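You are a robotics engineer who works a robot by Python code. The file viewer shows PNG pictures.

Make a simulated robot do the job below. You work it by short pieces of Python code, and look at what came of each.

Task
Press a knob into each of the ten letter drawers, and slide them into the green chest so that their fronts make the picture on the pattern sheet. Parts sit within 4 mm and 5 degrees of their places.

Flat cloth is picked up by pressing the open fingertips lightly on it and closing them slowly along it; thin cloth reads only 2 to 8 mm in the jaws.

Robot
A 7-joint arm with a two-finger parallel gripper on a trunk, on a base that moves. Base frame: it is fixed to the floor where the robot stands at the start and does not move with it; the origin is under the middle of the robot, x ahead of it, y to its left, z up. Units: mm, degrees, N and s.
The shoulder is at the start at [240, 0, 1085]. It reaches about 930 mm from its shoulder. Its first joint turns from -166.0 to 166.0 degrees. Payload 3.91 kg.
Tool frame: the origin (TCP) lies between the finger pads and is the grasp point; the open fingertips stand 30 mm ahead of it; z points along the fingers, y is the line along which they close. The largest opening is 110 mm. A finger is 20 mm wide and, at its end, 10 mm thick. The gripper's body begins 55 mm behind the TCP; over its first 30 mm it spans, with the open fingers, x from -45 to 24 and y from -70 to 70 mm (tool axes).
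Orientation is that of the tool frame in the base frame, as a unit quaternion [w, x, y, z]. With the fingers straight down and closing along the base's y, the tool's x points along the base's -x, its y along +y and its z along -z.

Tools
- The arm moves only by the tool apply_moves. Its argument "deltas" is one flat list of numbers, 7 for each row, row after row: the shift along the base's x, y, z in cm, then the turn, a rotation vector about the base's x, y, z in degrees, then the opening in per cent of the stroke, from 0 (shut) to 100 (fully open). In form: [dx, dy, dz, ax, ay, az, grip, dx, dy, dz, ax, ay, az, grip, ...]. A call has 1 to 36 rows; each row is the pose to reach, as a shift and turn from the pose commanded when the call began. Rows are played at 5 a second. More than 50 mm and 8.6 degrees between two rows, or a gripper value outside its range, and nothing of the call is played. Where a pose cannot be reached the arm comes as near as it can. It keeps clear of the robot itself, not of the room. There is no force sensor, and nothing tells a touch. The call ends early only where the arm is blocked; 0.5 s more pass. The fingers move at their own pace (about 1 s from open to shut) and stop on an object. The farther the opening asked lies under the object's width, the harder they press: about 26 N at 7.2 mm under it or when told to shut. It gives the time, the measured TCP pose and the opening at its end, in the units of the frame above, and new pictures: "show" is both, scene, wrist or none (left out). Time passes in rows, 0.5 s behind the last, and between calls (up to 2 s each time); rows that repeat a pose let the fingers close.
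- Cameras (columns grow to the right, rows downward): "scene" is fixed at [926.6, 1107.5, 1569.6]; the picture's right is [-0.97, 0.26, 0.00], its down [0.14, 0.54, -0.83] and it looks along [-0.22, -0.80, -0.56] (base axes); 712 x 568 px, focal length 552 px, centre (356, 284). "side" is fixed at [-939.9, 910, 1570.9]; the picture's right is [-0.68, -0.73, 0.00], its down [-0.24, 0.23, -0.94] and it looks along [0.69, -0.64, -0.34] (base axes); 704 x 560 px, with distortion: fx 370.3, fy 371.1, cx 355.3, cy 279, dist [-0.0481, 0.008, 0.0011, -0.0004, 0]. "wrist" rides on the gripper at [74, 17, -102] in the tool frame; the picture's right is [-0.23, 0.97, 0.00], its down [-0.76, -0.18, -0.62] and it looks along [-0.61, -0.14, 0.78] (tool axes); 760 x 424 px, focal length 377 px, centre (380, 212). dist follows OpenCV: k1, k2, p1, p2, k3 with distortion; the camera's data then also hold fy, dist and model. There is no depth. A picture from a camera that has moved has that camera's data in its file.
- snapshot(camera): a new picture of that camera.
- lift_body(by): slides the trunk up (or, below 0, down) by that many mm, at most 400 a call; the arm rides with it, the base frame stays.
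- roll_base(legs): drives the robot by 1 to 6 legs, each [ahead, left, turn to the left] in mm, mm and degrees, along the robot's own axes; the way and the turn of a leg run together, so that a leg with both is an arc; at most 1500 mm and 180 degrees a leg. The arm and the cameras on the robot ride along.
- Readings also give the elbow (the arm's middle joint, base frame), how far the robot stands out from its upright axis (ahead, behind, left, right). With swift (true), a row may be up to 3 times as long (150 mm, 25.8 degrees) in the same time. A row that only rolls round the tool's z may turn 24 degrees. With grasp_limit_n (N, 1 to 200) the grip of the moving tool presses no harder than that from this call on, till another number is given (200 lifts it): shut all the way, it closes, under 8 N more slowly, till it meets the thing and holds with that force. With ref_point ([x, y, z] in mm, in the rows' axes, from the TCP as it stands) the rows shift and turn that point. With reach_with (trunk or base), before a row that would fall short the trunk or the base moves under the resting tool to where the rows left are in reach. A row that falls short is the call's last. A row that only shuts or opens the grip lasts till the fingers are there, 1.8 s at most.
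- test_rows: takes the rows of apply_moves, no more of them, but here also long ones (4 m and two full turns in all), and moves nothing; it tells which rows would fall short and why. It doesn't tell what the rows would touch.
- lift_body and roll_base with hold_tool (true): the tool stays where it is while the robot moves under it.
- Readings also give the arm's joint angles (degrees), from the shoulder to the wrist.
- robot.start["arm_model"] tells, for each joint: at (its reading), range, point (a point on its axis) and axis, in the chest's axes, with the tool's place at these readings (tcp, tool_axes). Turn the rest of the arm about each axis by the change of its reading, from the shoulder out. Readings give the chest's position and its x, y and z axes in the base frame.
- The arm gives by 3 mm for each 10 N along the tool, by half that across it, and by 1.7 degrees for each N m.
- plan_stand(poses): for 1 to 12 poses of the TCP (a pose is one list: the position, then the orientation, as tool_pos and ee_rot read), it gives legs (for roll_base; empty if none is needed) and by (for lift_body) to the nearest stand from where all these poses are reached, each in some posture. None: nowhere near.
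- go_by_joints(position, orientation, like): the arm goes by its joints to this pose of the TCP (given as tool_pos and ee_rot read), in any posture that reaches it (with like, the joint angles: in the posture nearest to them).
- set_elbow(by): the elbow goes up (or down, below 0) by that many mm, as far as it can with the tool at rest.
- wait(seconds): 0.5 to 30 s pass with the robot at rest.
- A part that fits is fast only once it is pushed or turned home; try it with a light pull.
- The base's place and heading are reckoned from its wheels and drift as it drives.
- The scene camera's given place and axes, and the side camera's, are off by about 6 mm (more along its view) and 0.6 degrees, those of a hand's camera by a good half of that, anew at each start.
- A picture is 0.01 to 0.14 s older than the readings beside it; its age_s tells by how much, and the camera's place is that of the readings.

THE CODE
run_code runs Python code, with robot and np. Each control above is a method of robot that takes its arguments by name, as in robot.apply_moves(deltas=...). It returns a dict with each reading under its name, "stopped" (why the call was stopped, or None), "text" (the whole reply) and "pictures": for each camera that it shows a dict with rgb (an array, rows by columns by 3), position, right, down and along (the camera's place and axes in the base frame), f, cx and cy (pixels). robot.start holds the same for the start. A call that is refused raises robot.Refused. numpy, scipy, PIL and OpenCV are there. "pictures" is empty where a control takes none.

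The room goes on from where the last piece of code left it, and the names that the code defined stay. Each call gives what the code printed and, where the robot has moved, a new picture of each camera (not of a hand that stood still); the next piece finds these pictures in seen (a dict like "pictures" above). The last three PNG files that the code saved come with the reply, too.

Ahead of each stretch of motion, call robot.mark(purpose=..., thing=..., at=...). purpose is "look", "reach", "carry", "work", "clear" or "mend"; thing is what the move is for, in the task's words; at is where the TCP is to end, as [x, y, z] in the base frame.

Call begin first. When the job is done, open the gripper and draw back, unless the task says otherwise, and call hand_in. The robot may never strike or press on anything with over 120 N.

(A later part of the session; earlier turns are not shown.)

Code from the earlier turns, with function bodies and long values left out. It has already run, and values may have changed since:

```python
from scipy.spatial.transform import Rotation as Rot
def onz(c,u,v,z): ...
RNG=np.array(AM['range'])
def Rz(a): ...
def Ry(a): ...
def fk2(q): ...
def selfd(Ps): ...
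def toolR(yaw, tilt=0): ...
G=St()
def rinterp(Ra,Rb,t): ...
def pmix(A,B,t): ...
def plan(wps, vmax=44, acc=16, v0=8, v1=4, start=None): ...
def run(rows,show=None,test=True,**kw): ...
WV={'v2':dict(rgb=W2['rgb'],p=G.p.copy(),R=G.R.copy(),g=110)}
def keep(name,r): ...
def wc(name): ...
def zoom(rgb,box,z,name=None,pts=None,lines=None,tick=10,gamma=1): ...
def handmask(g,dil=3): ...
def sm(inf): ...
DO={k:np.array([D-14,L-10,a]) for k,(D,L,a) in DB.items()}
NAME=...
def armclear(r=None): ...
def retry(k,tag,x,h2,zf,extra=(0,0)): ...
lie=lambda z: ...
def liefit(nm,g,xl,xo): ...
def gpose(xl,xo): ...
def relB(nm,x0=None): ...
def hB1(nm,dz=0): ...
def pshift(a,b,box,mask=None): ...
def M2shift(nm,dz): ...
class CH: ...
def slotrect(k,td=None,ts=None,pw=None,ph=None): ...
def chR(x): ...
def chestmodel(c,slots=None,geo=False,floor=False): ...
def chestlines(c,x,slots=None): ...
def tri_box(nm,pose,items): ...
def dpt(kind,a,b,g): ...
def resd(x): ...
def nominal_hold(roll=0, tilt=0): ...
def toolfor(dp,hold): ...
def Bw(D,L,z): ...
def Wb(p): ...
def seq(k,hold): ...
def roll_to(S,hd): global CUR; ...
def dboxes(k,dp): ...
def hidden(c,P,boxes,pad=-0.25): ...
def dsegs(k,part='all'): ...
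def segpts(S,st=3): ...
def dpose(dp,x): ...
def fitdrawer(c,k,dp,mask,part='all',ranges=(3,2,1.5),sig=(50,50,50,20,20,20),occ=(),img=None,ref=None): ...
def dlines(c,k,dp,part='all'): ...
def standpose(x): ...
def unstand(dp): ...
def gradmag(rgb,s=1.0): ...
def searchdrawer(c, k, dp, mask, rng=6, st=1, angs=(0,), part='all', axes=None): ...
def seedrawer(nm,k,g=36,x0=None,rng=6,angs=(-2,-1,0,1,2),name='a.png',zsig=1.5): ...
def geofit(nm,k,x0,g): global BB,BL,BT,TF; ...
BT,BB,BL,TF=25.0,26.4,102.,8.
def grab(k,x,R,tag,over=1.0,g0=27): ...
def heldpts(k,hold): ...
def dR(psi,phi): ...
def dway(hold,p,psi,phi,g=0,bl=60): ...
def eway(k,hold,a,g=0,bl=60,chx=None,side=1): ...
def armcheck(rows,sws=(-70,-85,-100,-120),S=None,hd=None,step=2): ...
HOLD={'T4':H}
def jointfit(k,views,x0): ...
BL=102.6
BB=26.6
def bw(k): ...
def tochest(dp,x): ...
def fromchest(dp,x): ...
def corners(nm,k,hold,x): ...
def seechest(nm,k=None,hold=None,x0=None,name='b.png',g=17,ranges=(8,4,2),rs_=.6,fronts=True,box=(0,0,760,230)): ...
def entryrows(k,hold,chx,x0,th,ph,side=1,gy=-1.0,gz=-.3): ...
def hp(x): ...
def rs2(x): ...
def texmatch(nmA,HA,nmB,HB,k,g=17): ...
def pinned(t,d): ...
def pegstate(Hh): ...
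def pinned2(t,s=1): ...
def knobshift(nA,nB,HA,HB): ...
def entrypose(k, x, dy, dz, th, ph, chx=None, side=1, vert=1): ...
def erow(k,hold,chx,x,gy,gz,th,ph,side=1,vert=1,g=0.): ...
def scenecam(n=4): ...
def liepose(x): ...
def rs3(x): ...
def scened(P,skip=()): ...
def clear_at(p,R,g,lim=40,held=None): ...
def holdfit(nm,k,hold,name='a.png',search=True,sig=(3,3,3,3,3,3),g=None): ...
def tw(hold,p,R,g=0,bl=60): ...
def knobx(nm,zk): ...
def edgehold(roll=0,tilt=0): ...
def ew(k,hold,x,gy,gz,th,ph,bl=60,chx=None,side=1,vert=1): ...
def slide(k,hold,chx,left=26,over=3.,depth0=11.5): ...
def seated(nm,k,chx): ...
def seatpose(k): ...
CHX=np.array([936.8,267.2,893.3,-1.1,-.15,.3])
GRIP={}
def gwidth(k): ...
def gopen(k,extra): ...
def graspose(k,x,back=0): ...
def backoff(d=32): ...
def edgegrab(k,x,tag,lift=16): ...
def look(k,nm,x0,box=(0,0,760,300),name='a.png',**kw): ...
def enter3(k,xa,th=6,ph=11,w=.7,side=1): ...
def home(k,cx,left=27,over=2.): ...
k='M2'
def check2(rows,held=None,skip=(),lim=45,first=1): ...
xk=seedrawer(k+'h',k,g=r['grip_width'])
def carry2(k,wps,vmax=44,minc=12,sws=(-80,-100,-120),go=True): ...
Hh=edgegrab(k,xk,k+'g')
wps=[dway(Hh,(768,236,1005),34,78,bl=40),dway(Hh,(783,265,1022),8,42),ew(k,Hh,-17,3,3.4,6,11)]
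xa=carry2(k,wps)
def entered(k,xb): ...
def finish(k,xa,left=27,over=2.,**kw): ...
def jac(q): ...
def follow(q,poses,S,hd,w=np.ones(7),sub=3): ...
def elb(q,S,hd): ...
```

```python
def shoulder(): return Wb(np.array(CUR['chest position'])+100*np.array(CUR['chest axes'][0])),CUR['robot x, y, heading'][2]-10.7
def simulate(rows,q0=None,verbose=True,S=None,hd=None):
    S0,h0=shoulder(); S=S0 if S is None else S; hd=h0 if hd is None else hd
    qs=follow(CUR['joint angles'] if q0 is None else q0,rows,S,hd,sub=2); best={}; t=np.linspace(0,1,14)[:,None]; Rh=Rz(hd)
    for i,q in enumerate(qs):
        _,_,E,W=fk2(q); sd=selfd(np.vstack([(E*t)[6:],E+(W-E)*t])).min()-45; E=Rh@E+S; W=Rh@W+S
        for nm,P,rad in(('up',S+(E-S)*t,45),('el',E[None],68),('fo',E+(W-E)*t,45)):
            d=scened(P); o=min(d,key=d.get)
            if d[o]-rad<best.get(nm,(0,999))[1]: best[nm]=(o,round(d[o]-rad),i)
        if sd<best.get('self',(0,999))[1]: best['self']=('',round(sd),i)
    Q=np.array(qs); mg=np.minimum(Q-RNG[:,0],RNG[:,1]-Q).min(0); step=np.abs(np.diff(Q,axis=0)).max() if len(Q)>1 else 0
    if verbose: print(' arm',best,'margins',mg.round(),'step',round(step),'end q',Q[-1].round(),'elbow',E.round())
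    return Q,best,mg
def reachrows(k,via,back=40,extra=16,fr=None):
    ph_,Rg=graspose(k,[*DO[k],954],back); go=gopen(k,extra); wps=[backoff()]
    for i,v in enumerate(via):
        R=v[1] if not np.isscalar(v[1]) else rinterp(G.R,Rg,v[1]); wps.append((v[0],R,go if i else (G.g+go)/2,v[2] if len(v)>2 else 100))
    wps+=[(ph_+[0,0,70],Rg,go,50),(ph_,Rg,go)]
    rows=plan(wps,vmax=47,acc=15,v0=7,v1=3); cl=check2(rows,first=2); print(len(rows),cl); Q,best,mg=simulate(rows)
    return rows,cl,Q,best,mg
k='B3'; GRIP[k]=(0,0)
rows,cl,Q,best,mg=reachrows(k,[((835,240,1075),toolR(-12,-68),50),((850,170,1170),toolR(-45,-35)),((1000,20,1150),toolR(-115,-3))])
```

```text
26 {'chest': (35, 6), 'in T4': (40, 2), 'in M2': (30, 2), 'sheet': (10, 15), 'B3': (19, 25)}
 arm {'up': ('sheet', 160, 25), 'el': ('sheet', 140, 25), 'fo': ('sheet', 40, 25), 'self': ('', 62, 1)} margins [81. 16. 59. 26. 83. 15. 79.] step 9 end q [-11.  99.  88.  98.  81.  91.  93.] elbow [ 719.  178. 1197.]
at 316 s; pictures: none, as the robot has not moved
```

```python
rows,cl,Q,best,mg=reachrows(k,[((835,245,1075),toolR(-12,-68),50),((870,200,1175),toolR(-45,-32)),((1020,50,1160),toolR(-112,-3),70)])
def trycarry(k,ways,q0=None,x=None,pre=(-17,3,3.4,6,11),tail=((-48,5,-12,9,22),)):
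    # dry run from the lifted grasp
    Hh=HOLD.get(k) if k not in DO else edgehold(*GRIP[k]); st=None; saved=DO.pop(k,None)
    if saved is not None: p,R=graspose(k,[*saved,954],16); st=(p,R,0.)
    wps=[dway(Hh,w[0],w[1],w[2],bl=w[3] if len(w)>3 else 90) for w in ways]+[ew(k,Hh,*t_) for t_ in tail]+[ew(k,Hh,*pre)]
    rows=plan(wps,vmax=46,acc=10,v0=5,v1=3,start=st); cl=check2(rows,heldpts(k,Hh)); print(len(rows),cl); Q,best,mg=simulate(rows,q0)
    if saved is not None:
        DO[k]=saved; print(' then in:',end=''); simulate([toolfor(entrypose(k,*a),Hh) for a in((5,0,0,6,11),(11,1,1,0,0),(50,1,1,0,0),(97,1,1,0,0))],Q[-1])
    return rows,cl,best,mg
WAYS={}
WAYS['B3']=[((1025,-8,1100),-118,90,50),((1010,80,1215),-75,66),((900,165,1200),-35,36),((785,185,1160),-14,28),((775,180,1020),-11,24)]
_=trycarry(k,WAYS[k],Q[-1])
```

```text
26 {'chest': (29, 20), 'in T4': (40, 2), 'in M2': (30, 2), 'sheet': (45, 15), 'B3': (19, 25)}
 arm {'up': ('sheet', 160, 25), 'el': ('sheet', 139, 25), 'fo': ('sheet', 40, 25), 'self': ('', 62, 1)} margins [81. 15. 59. 27. 83. 13. 79.] step 9 end q [-11.  99.  88.  98.  81.  91.  93.] elbow [ 719.  178. 1196.]
28 {'table': (31, 1), 'T3': (42, 1), 'chest': (14, 18), 'in T4': (27, 21), 'in M2': (13, 27)}
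 arm {'up': ('sheet', 157, 0), 'el': ('sheet', 136, 0), 'fo': ('sheet', 26, 0), 'self': ('', 6, 27)} margins [59. 16. 43. 12. 82. 14. 80.] step 9 end q [-105.   48.  104.  131.   81.   42.   48.] elbow [292.  31. 893.]
 then in: arm {'up': ('table', 178, 3), 'el': ('table', 178, 3), 'fo': ('table', 5, 3), 'self': ('', -12, 1)} margins [ 53.  76.  32.  17.  67.  75. 113.] step 14 end q [-91.  32. 105. 122.  97.  29.  47.] elbow [396.  27. 827.]
at 316 s; pictures: none, as the robot has not moved
```

```python
qh=Q[-1]
for ways,tail in (([((1025,-8,1100),-118,90,50),((1015,85,1200),-80,55),((905,175,1175),-45,14),((790,200,1140),-32,8),((780,195,1000),-22,9)],((-45,8,-8,12,10),)),
                  ([((1025,-8,1100),-118,90,50),((1015,85,1200),-75,50),((905,165,1165),-30,8),((785,185,1130),-16,4),((778,180,1000),-11,6)],((-45,5,-8,9,9),)),
                  ([((1025,-8,1100),-118,90,50),((1015,85,1200),-85,55),((915,185,1175),-62,12),((800,225,1140),-48,6),((785,215,1000),-35,8)],((-45,10,-8,18,10),))):
    _=trycarry(k,ways,qh,tail=tail)
```

```text
28 {'table': (31, 1), 'T3': (42, 1), 'chest': (9, 19), 'sheet': (41, 18), 'in T4': (22, 19), 'in M2': (13, 27)}
 arm {'up': ('sheet', 157, 0), 'el': ('sheet', 136, 0), 'fo': ('sheet', 26, 0), 'self': ('', 1, 25)} margins [57. 18. 45. 16. 80. 14. 80.] step 8 end q [-107.   43.  102.  131.   84.   48.   47.] elbow [310.  14. 869.]
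 then in: arm {'up': ('table', 157, 3), 'el': ('table', 153, 3), 'fo': ('table', -4, 3), 'self': ('', -18, 1)} margins [ 49.  82.  31.  17.  64.  69. 114.] step 16 end q [-96.  24. 105. 122. 100.  37.  49.] elbow [421.  -8. 806.]
30 {'table': (30, 1), 'T3': (42, 1), 'chest': (9, 21), 'in T4': (24, 24), 'in M2': (13, 29)}
 arm {'up': ('sheet', 157, 0), 'el': ('sheet', 136, 0), 'fo': ('sheet', 26, 0), 'self': ('', -5, 26)} margins [56. 18. 44. 15. 82. 16. 80.] step 9 end q [-105.   46.  103.  131.   82.   44.   48.] elbow [297.  26. 885.]
 then in: arm {'up': ('table', 171, 3), 'el': ('table', 171, 3), 'fo': ('table', 2, 3), 'self': ('', -15, 1)} margins [ 52.  78.  31.  17.  66.  73. 113.] step 14 end q [-92.  29. 105. 122.  98.  32.  47.] elbow [403.  16. 820.]
29 {'table': (30, 1), 'T3': (42, 1), 'chest': (8, 19), 'sheet': (39, 17), 'in T4': (19, 19), 'in M2': (13, 28)}
 arm {'up': ('sheet', 157, 0), 'el': ('sheet', 136, 0), 'fo': ('sheet', 26, 0), 'self': ('', 2, 28)} margins [57. 18. 45. 16. 79. 12. 80.] step 9 end q [-107.   41.  102.  131.   85.   50.   47.] elbow [318.   8. 861.]
 then in: arm {'up': ('table', 149, 3), 'el': ('table', 144, 3), 'fo': ('table', -7, 3), 'self': ('', -19, 1)} margins [ 48.  84.  31.  17.  63.  66. 114.] step 17 end q [-98.  21. 105. 122. 101.  40.  50.] elbow [431. -20. 800.]
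at 316 s; pictures: none, as the robot has not moved
```

```python
for ways,tail in (([((1025,-8,1100),-112,90,50),((1010,85,1225),-60,80),((900,165,1220),-15,62),((790,180,1170),-3,55),((775,178,1030),-3,42)],((-48,5,-14,5,26),)),
                  ([((1025,-8,1100),-112,90,50),((1010,85,1225),-60,80),((900,160,1220),-5,60),((790,165,1170),15,45),((775,160,1030),15,28)],((-48,0,-12,-5,18),)),
                  ([((1025,-8,1100),-118,90,50),((1010,85,1225),-85,85),((900,170,1225),-50,80),((810,200,1200),-30,75),((790,200,1040),-20,60)],((-48,5,-25,12,32),))):
    _=trycarry(k,ways,qh,tail=tail)
GRIP[k]=(0,12)
_=trycarry(k,WAYS[k],qh)
GRIP[k]=(0,0)
```

```text
30 {'table': (31, 1), 'T3': (42, 1), 'chest': (9, 9), 'in T4': (38, 21), 'in M2': (13, 29)}
 arm {'up': ('sheet', 157, 0), 'el': ('sheet', 136, 0), 'fo': ('sheet', 26, 0), 'self': ('', 8, 29)} margins [60.  9. 43.  8. 77. 14. 80.] step 9 end q [-104.   50.  104.  131.   79.   40.   49.] elbow [286.  38. 903.]
 then in: arm {'up': ('table', 186, 3), 'el': ('table', 187, 3), 'fo': ('table', 8, 3), 'self': ('', -9, 1)} margins [ 54.  74.  32.  17.  68.  77. 112.] step 14 end q [-90.  35. 106. 122.  96.  26.  46.] elbow [387.  41. 838.]
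31 {'table': (31, 1), 'T3': (42, 1), 'chest': (8, 9), 'in T4': (18, 23), 'sheet': (40, 25), 'in M2': (13, 30)}
 arm {'up': ('sheet', 157, 0), 'el': ('sheet', 136, 0), 'fo': ('sheet', 26, 0), 'self': ('', 17, 24)} margins [64.  8. 22. -4. 40. 14. 80.] step 15 end q [-82. 100. 125. 131. 121. -22. -12.] elbow [ 300.  175. 1180.]
 then in: arm {'up': ('table', 239, 3), 'el': ('table', 235, 3), 'fo': ('table', 27, 2), 'self': ('', 56, 1)} margins [ 78.  27.  24.  17.  45.  96. 160.] step 20 end q [-78.  60. 112. 122. 117.  -1.  11.] elbow [355. 148. 946.]
28 {'table': (31, 1), 'T3': (42, 1), 'chest': (8, 7), 'in T4': (43, 8), 'in M2': (13, 26)}
 arm {'up': ('sheet', 157, 0), 'el': ('sheet', 136, 0), 'fo': ('sheet', 26, 0), 'self': ('', 6, 27)} margins [59.  8. 43. 13. 82.  9. 80.] step 8 end q [-105.   49.  104.  131.   80.   42.   49.] elbow [291.  33. 895.]
 then in: arm {'up': ('table', 179, 3), 'el': ('table', 180, 3), 'fo': ('table', 6, 3), 'self': ('', -11, 1)} margins [ 53.  76.  32.  17.  67.  75. 113.] step 14 end q [-91.  32. 105. 122.  97.  28.  46.] elbow [394.  29. 829.]
28 {'table': (31, 1), 'sheet': (36, 1), 'T3': (42, 1), 'chest': (14, 18), 'in T4': (27, 21), 'in M2': (13, 27)}
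 arm {'up': ('sheet', 167, 0), 'el': ('sheet', 146, 0), 'fo': ('sheet', 28, 0), 'self': ('', 28, 27)} margins [66. 12. 48. 12. 72. 12. 87.] step 9 end q [-98.  56.  99. 134.  91.  46.  31.] elbow [285.  76. 933.]
 then in: arm {'up': ('table', 189, 3), 'el': ('table', 185, 3), 'fo': ('table', 41, 3), 'self': ('', 17, 1)} margins [ 62.  68.  38.  14.  48.  70. 139.] step 12 end q [-83.  39.  99. 126. 116.  36.  21.] elbow [389.  72. 855.]
at 316 s; pictures: none, as the robot has not moved
```

```python
GRIP[k]=(0,10)
rows,cl,Q,best,mg=reachrows(k,[((835,245,1075),toolR(-12,-68),50),((870,200,1175),toolR(-45,-30)),((1020,45,1160),toolR(-112,4),70)])
WAYS['B3']=[((1025,-8,1100),-118,90,50),((1010,80,1218),-75,66),((895,165,1205),-35,36),((770,188,1175),-14,26,70),((772,182,1020),-11,22)]
_=trycarry(k,WAYS[k],Q[-1])
def goreach(k,rows,cl,best,mg):
    assert min(v[0] for v in cl.values())>12 and min(v[1] for a,v in best.items() if a!='self')>14 and mg.min()>2
    robot.mark(purpose='reach',thing='drawer '+NAME[k],at=Bw(*graspose(k,[*DO[k],954])[0]).tolist())
    r=run(rows,'wrist'); keep(k+'h',r); print(armclear()); return seedrawer(k+'h',k,g=r['grip_width'])
xk=goreach(k,rows,cl,best,mg)
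```

```text
26 {'chest': (29, 20), 'in T4': (40, 2), 'in M2': (30, 2), 'sheet': (44, 15), 'B3': (17, 25)}
 arm {'up': ('sheet', 172, 25), 'el': ('sheet', 151, 25), 'fo': ('sheet', 44, 25), 'self': ('', 62, 1)} margins [81. 12. 57. 27. 76. 15. 83.] step 9 end q [-12. 103.  90. 104.  88.  87.  87.] elbow [ 714.  177. 1219.]
29 {'table': (30, 1), 'sheet': (39, 1), 'T3': (42, 1), 'chest': (16, 28), 'in T4': (33, 22), 'in M2': (13, 28)}
 arm {'up': ('sheet', 168, 0), 'el': ('sheet', 147, 0), 'fo': ('sheet', 30, 0), 'self': ('', 25, 28)} margins [66. 12. 47. 12. 75. 13. 86.] step 9 end q [-98.  56. 100. 133.  89.  43.  34.] elbow [281.  73. 934.]
 then in: arm {'up': ('table', 191, 3), 'el': ('table', 188, 3), 'fo': ('table', 37, 3), 'self': ('', 14, 1)} margins [ 62.  68.  37.  15.  50.  73. 135.] step 12 end q [-84.  39. 101. 126. 114.  33.  24.] elbow [386.  70. 855.]
t 321.0 n 26 stopped None cmd [1023.92  -16.22 1002.8 ] err [-1.86 -0.54 -0.5 ] rot [-0.25  0.07  0.24] grip 107.8 elbow [ 712.  176. 1218.] sz 1139.1 q [-12, 103, 90, 105, 88, 87, 87]
({'upper': ('sheet', 173), 'elbow': ('sheet', 148), 'fore': ('sheet', 41)}, 'swivel', -80, 'dist', 495, array([ 514., -114., 1139.]))
B3 seen [1026.03  -12.74 -130.79  953.63] tilt [ 0.04 -0.27] {'n': 164, 'N': 224, 'med': 0.15, 'inl': 160}
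at 321 s; pictures: scene, wrist, side, a.png
```

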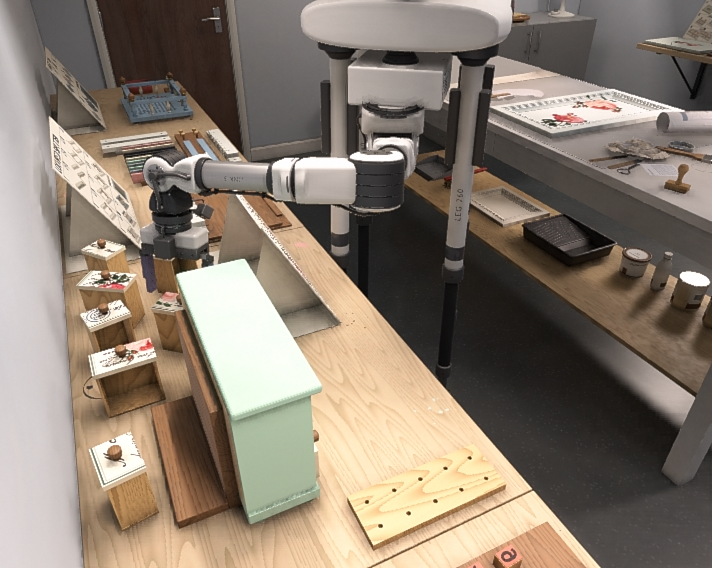

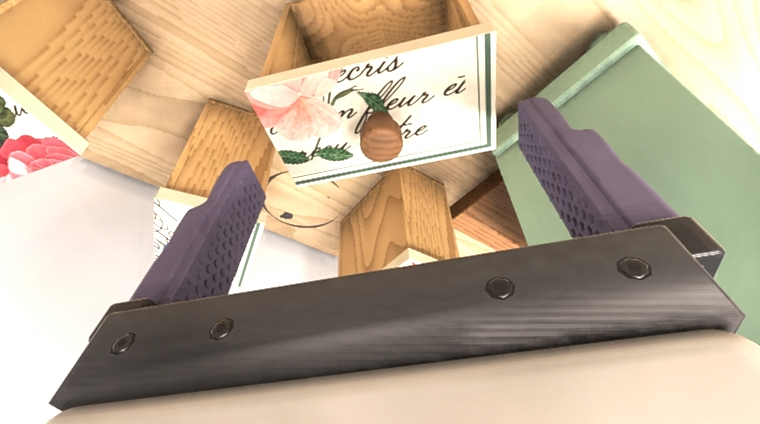

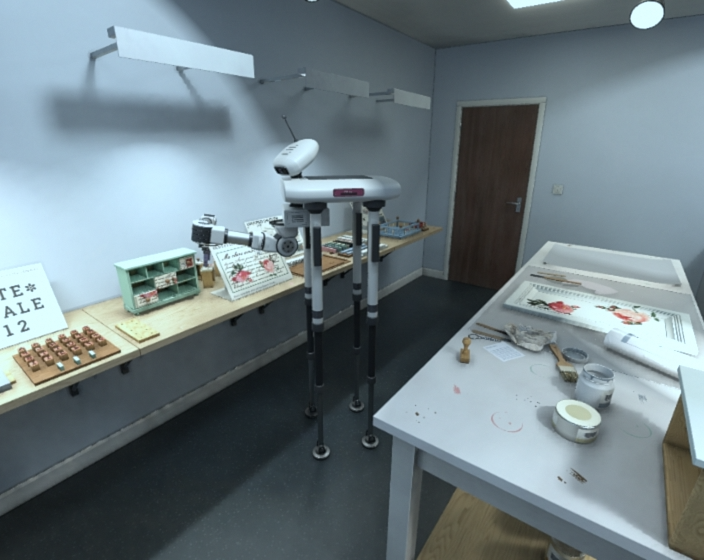

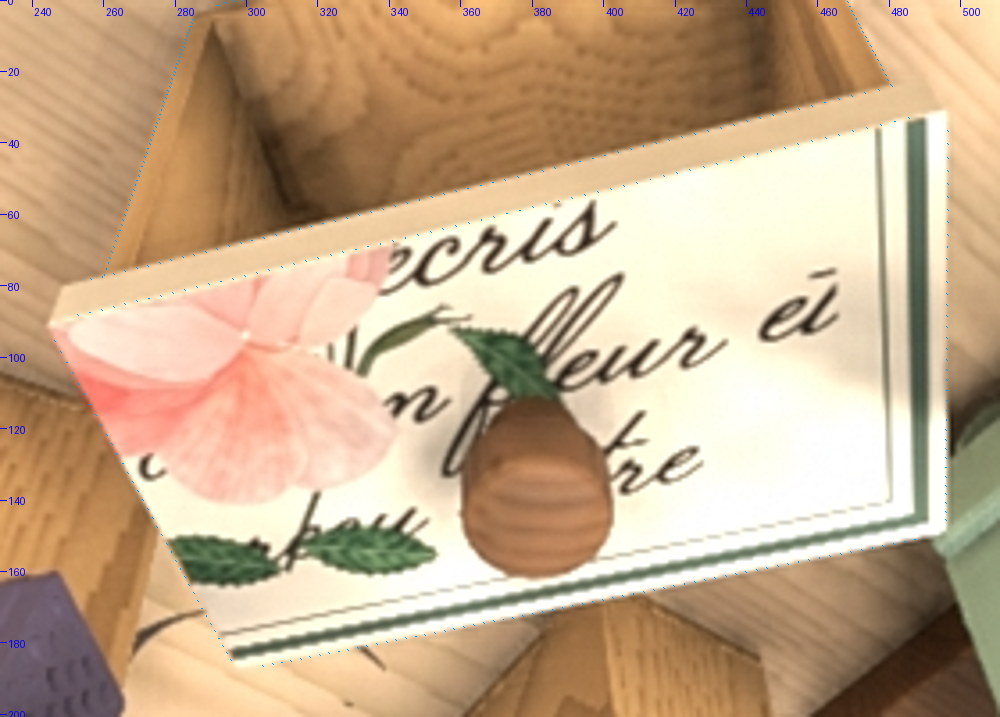

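```python
def gocarry(k,**kw):
    rows,cl,best,mg=trycarry(k,WAYS[k],**kw)
    assert min([99]+[v[0] for a,v in cl.items() if a!='chest' and a[:2]!='in'])>14 and min(v[0] for v in cl.values())>4 and min(v[1] for a,v in best.items() if a!='self')>12 and mg.min()>2
    robot.mark(purpose='carry',thing='drawer '+NAME[k],at=Bw(*rows[-1][0]).tolist())
    r=run(rows,'wrist'); keep(k+'a',r); print(armclear())
    assert abs(r['grip_width']-gwidth(k))<2
    return look(k,k+'a',CHX)
CHX=np.array([936.7,266.9,892.8,-1.2,-.08,.33])
Hh=edgegrab(k,xk,k+'g'); xa=gocarry(k)
```

```text
t 324.2 n 11 stopped None cmd [1024.56  -14.44  978.62] err [-0.89  1.87 -0.12] rot [-0.25  0.07  0.47] grip 100.5 elbow [ 714.  180. 1206.] sz 1139.1 q [-12, 101, 92, 105, 90, 85, 87]
B3 in hand [ 0.05 -0.02  7.21] moved [ 0.74 -0.02 -1.85] turned [-0.34 -0.34  0.29] {'n': 164, 'N': 217, 'med': 0.18, 'inl': 161}
29 {'table': (31, 1), 'sheet': (40, 1), 'T3': (42, 1), 'chest': (16, 28), 'in T4': (33, 22), 'in M2': (13, 28)}
 arm {'up': ('sheet', 168, 0), 'el': ('sheet', 147, 0), 'fo': ('sheet', 29, 0), 'self': ('', 24, 28)} margins [65. 12. 47. 12. 74. 14. 85.] step 9 end q [-99.  56. 100. 133.  90.  43.  34.] elbow [282.  71. 932.]
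t 330.4 n 29 stopped None cmd [801.07 175.97 941.16] err [ 0.26 -0.4  -0.26] rot [ 0.08 -0.08  0.31] grip 0.0 elbow [283.  67. 928.] sz 1139.1 q [-99, 55, 100, 134, 90, 44, 33]
({'upper': ('table', 256), 'elbow': ('table', 296), 'fore': ('table', 119)}, 'swivel', -120, 'dist', 349, array([ 514., -114., 1139.]))
Traceback (most recent call last):
  File "code155", line 10, in <module>
    Hh=edgegrab(k,xk,k+'g'); xa=gocarry(k)
                                ~~~~~~~^^^
  File "code155", line 7, in gocarry
    assert abs(r['grip_width']-gwidth(k))<2
           ^^^^^^^^^^^^^^^^^^^^^^^^^^^^^^^^
AssertionError
at 330 s; pictures: scene, wrist, side, c.png
```

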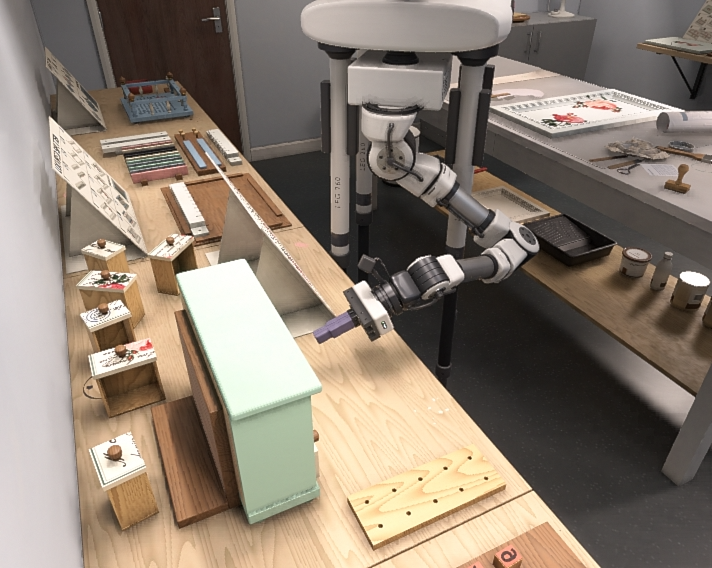

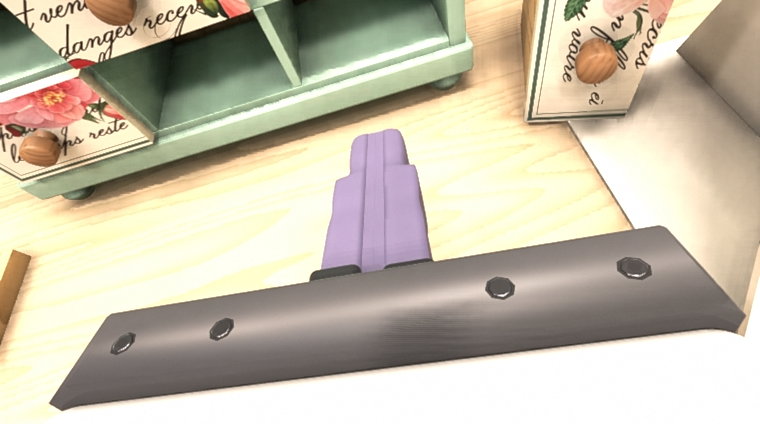

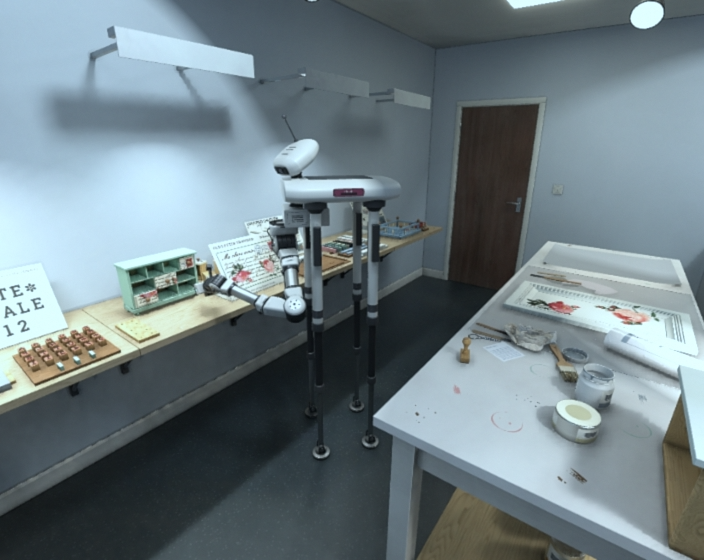

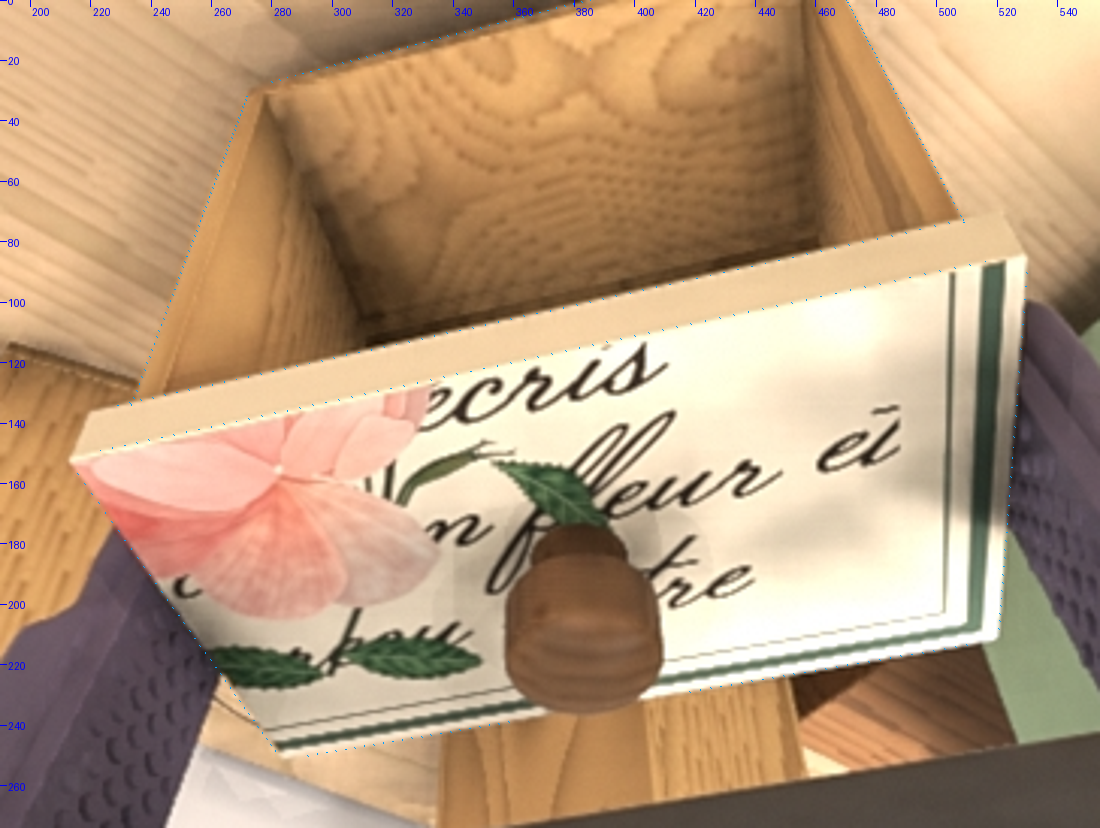

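```python
import inspect
from PIL import Image
ps={}
for c in ['scene','side','wrist']:
    r=robot.snapshot(camera=c); ps[c]=r['pictures'][c]
    im=Image.fromarray(ps[c]['rgb']); im=im.resize((im.width*2,im.height*2),Image.LANCZOS); im.save({'scene':'a.png','side':'b.png','wrist':'c.png'}[c])
print(r['text'])
```

```text
taken
at 330 s; pictures: a.png, b.png, c.png
```

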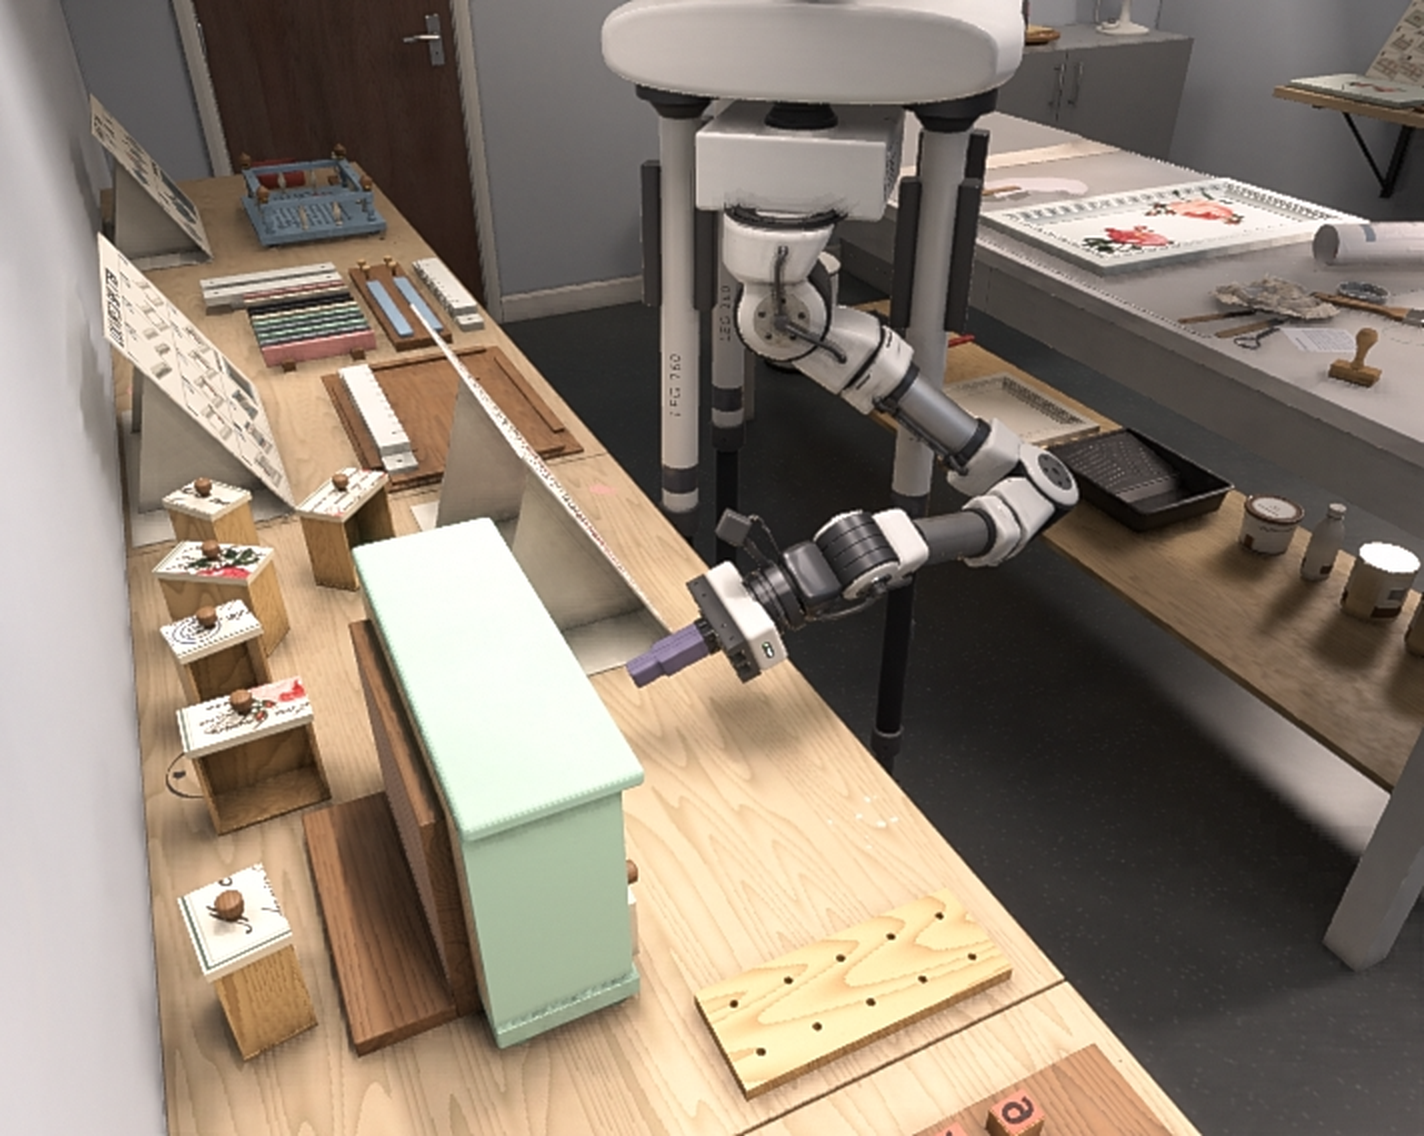

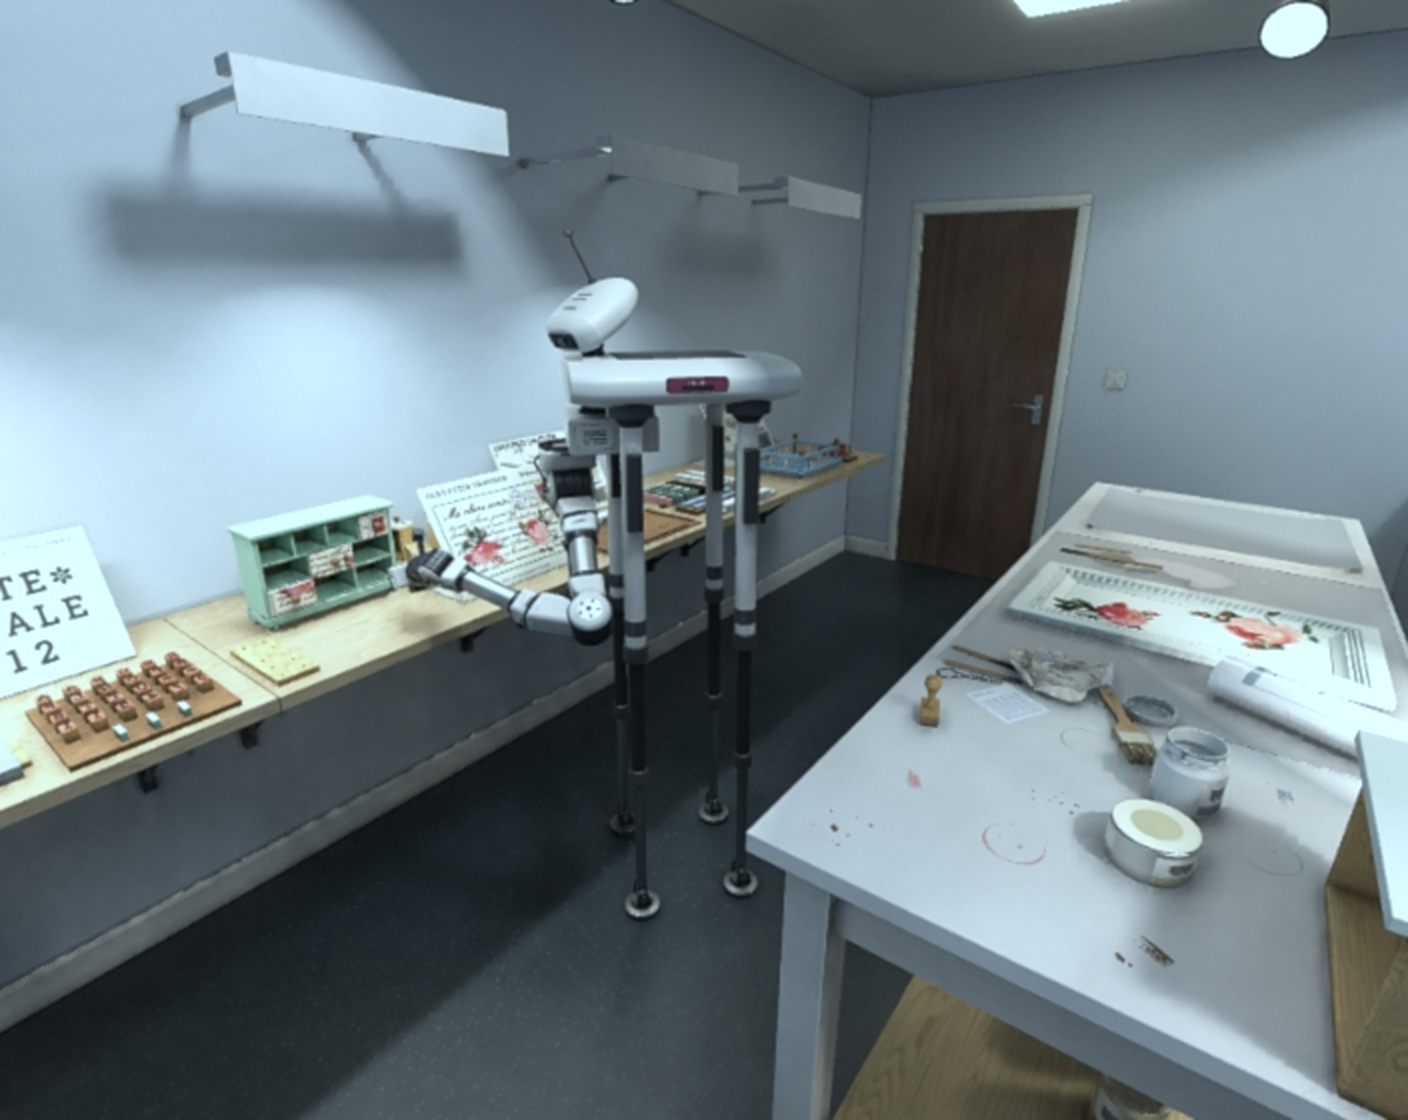

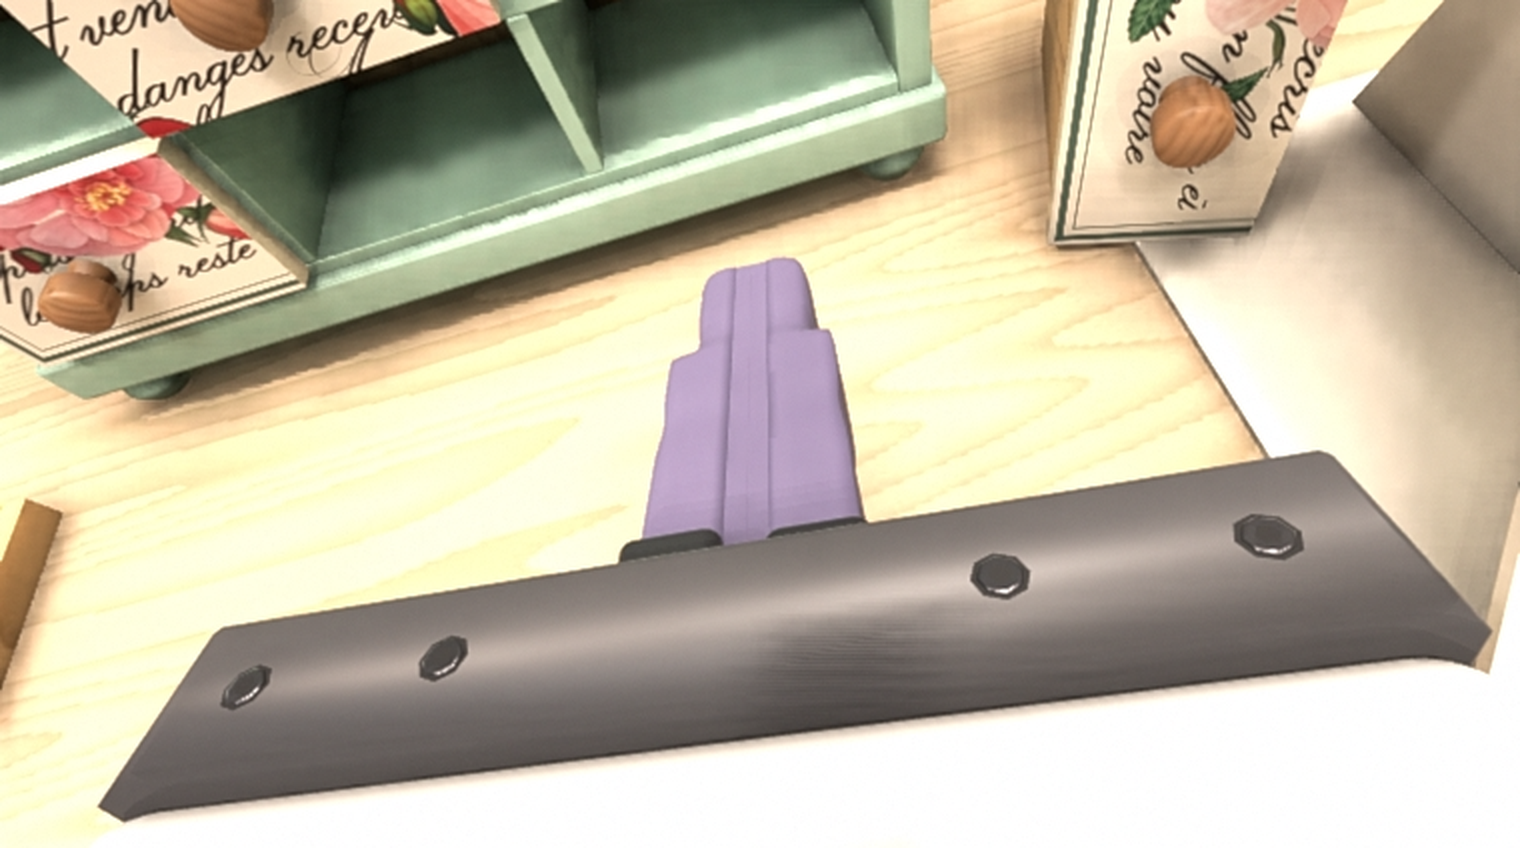

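```python
c=wc('B3a'); m=handmask(0,4)
pa=onz(c,1056/2,245/2,850.5); pb=onz(c,1253/2,230/2,850.5); print(pa,pb,np.linalg.norm(pa-pb))
ex=(pb-pa)/np.linalg.norm(pb-pa); ey=np.array([0,0,1.]); ez=np.cross(ex,ey)
dp=((pa+pb)/2+[0,0,50.2],np.c_[ex,ey,ez])
dp,inf=fitdrawer(c,'B3',dp,m,ranges=(4,3,2,1.5),sig=(20,20,1.5,3,3,10))
print(dp,sm(inf))
zoom(c['rgb'],(480,0,720,150),5,'a.png',lines=dlines(c,'B3',dp),tick=20)
x=seechest('B3a',x0=CHX,g=0)
DPB3=dp
```

```text
[886.45  79.   850.5 ] [869.7   24.67 850.5 ] 56.84603291525083
(array([886.96,  46.14, 898.26]), array([[-0.31,  0.1 , -0.95],
       [-0.95, -0.05,  0.3 ],
       [-0.02,  0.99,  0.11]])) {'n': 111, 'N': 290, 'med': 0.36, 'inl': 82}
first [936.97 266.88 892.53  -1.37  -0.15  -0.21] {'n': 44, 'N': 238, 'med': 0.11, 'inl': 42}
chest [936.86 266.82 892.38  -1.5    0.09  -0.32] {'n': 180, 'N': 604, 'med': 0.16, 'inl': 161}
at 330 s; pictures: a.png, b.png
```

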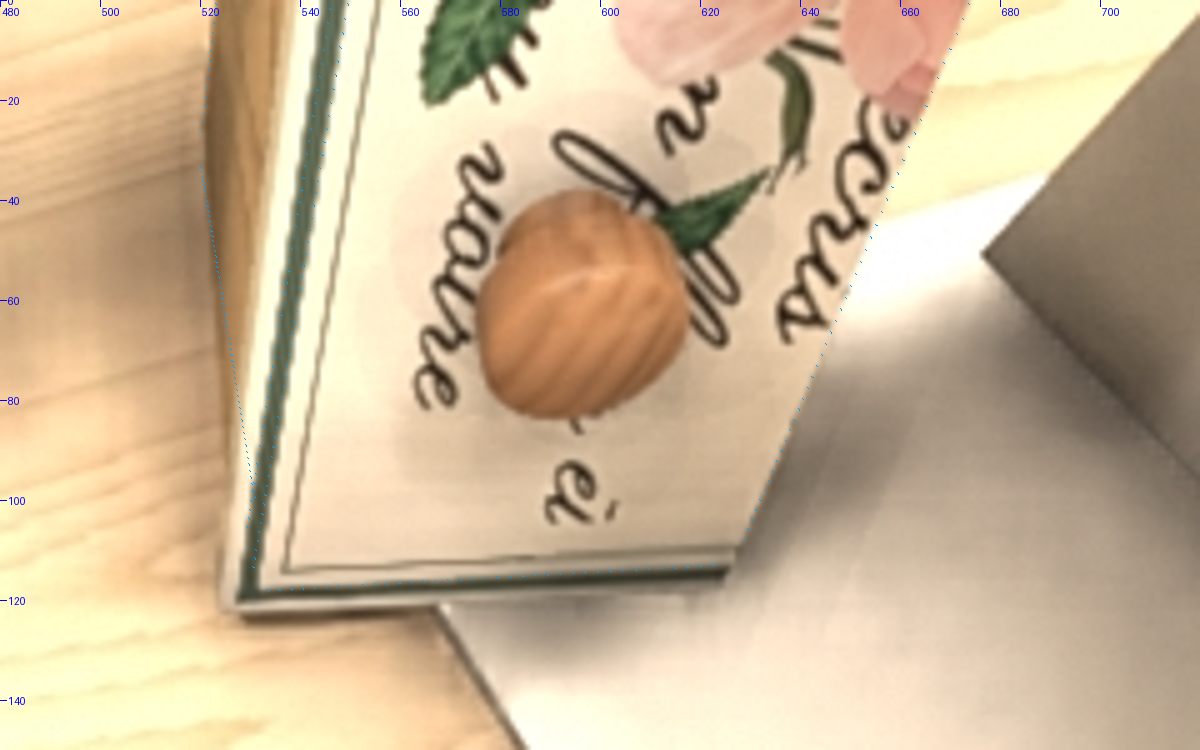

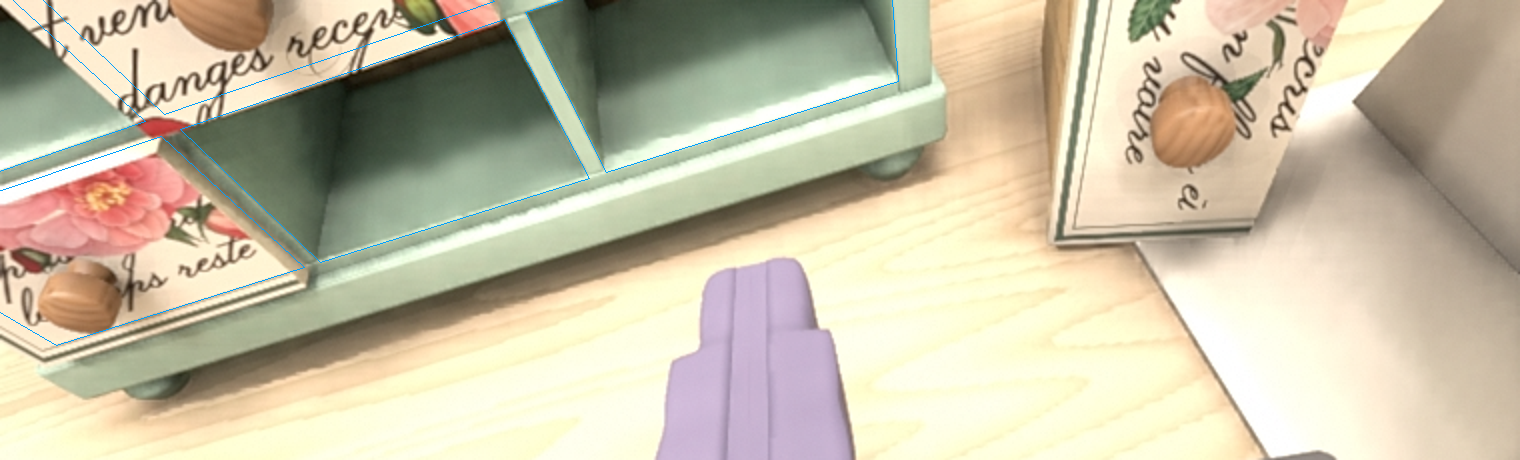

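```python
zoom(c['rgb'],(500,0,700,140),7,'a.png',tick=10,gamma=1.6)
zoom(c['rgb'],(540,0,760,340),3.5,'b.png',tick=20,gamma=1.6)
print(c['position'])
for u,v in[(568,121),(632,226),(690,36),(677,51),(759,137),(730,0),(759,245)]: print((u,v),onz(c,u,v,851))
print([ (n,WV[n]['p'].round()) for n in WV])
```

```text
[ 727.24  167.55 1048.55]
(568, 121) [877.86  57.03 851.  ]
(632, 226) [800.08  59.61 851.  ]
(690, 36) [916.36 -42.19 851.  ]
(677, 51) [907.07 -28.1  851.  ]
(759, 137) [829.77 -25.24 851.  ]
(730, 0) [937.3  -82.01 851.  ]
(759, 245) [774.32  13.91 851.  ]
[('v2', array([ 659.,  398., 1200.])), ('k1h', array([697., 472., 960.])), ('k1d', array([698., 476., 901.])), ('k1g', array([700., 474., 900.])), ('k1a', array([ 694.,  370., 1022.])), ('k1b', array([ 693.,  371., 1003.])), ('k1c', array([692., 370., 994.])), ('k1e', array([692., 370., 990.])), ('k1f', array([692., 370., 986.])), ('k1p', array([692., 370., 983.])), ('k1q', array([692., 370., 993.])), ('k2d', array([745., 474., 900.])), ('k2a', array([ 769.,  229., 1012.])), ('k2b', array([ 767.,  223., 1001.])), ('k2c', array([766., 225., 991.])), ('k2p', array([766., 225., 984.])), ('k3d', array([835., 473., 898.])), ('k3v', array([1151.,  101., 1110.])), ('k3g', array([835., 470., 898.])), ('k3l', array([835., 470., 912.])), ('k3a', array([1148.,   91., 1010.])), ('k3b', array([1150.,   91.,  998.])), ('k3c', array([1149.,   91.,  989.])), ('k3p', array([1149.,   91.,  982.])), ('k3q', array([1149.,   91.,  992.])), ('k4d', array([879., 513., 898.])), ('k4g', array([881., 512., 899.])), ('k4a', array([1183.,  315., 1010.])), ('k4b', array([1185.,  313.,  999.])), ('k4c', array([1183.,  314.,  990.])), ('k4p', array([1183.,  314.,  984.])), ('k5d', array([879., 474., 899.])), ('k5g', array([881., 473., 902.])),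 ('k5v', array([1150., -170., 1110.])), ('k5a', array([1145., -167., 1014.])), ('k5b', array([1146., -168., 1000.])), ('k5c', array([1146., -167.,  992.])), ('k5p', array([1146., -167.,  985.])), ('k5q', array([1146., -167.,  996.])), ('k6d', array([745., 515., 898.])), ('k6g', array([746., 515., 899.])), ('k6v', array([1142., -314., 1095.])), ('k6a', array([1137., -311., 1012.])), ('k6b', array([1139., -309.,  998.])), ('k6c', array([1139., -311.,  989.])), ('k6p', array([1139., -311.,  982.])), ('k7d', array([701., 516., 899.])), ('k7g', array([700., 518., 897.])), ('k7a', array([ 999., -256., 1037.])), ('k7b', array([1002., -255.,  998.])), ('k7c', array([1001., -256.,  991.])), ('k7p', array([1001., -256.,  983.])), ('k8d', array([790., 514., 899.])), ('k8g', array([791., 513., 898.])), ('k8a', array([1164.,  -45., 1012.])), ('k8b', array([1164.,  -46.,  996.])), ('k8c', array([1164.,  -46.,  990.])), ('k8p', array([1164.,  -46.,  982.])), ('k9d', array([835., 513., 917.])), ('k9e', array([836., 515., 899.])), ('k9g', array([835., 514., 900.])), ('k9l', array([835., 514., 918.])), ('k9a', array([1028.,  -16., 1015.])), ('k9b', array([1026.,  -14., 1000.])), ('k9c', array([1026.,  -15.,  992.])), ('k9p', array([1026.,  -15.,  984.])), ('kah', array([828., 506., 922.])), ('kad', array([831., 505., 898.])), ('kag', array([829., 506., 897.])), ('kaa', array([784., 395., 997.])), ('kab', array([784., 396., 984.])), ('kac', array([785., 395., 977.])), ('kae', array([787., 395., 982.])), ('kaf', array([786., 395., 978.])), ('kap', array([786., 395., 970.])), ('kaq', array([786., 395., 976.])), ('now', array([786., 395., 973.])), ('B0', array([ 641.,  351., 1062.])), ('T4h', array([ 691.,  371., 1008.])), ('T4g', array([691., 371., 984.])), ('T4a', array([ 774.,  170., 1064.])),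 ('T4b', array([ 799.,  157., 1046.])), ('T4c', array([ 814.,  156., 1049.])), ('T4d', array([ 819.,  158., 1050.])), ('T4e', array([ 790.,  167., 1026.])), ('P1', array([745., 516., 914.])), ('P2', array([748., 517., 896.])), ('L1', array([861., 307., 970.])), ('L2', array([866., 292., 925.])), ('L3', array([668., 358., 966.])), ('K1', array([746., 516., 922.])), ('K2', array([746., 516., 898.])), ('K3', array([ 704.,  358., 1006.])), ('K4', array([705., 357., 991.])), ('K5', array([705., 357., 980.])), ('K6', array([705., 357., 990.])), ('T4g2', array([705., 357., 973.])), ('T4i', array([ 791.,  169., 1064.])), ('T4j', array([ 707.,  353., 1000.])), ('T4k', array([707., 353., 979.])), ('T4m', array([ 800.,  167., 1062.])), ('T4n', array([ 823.,  169., 1063.])), ('T4o', array([ 835.,  153., 1041.])), ('T4p', array([ 900.,  151., 1041.])), ('B1h', array([ 797.,  379., 1003.])), ('B1g', array([795., 379., 980.])), ('B1a', array([802., 382., 942.])), ('B1b', array([839., 372., 921.])), ('B1p', array([902., 371., 921.])), ('M2h', array([ 766.,  225., 1003.])), ('M2g', array([766., 225., 980.])), ('M2a', array([ 800.,  280., 1002.])), ('M2b', array([836., 268., 981.])), ('M2p', array([901., 267., 981.])), ('B3h', array([1024.,  -16., 1003.])), ('B3g', array([1025.,  -14.,  979.])), ('B3a', array([801., 176., 941.]))]
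at 330 s; pictures: a.png, b.png
```

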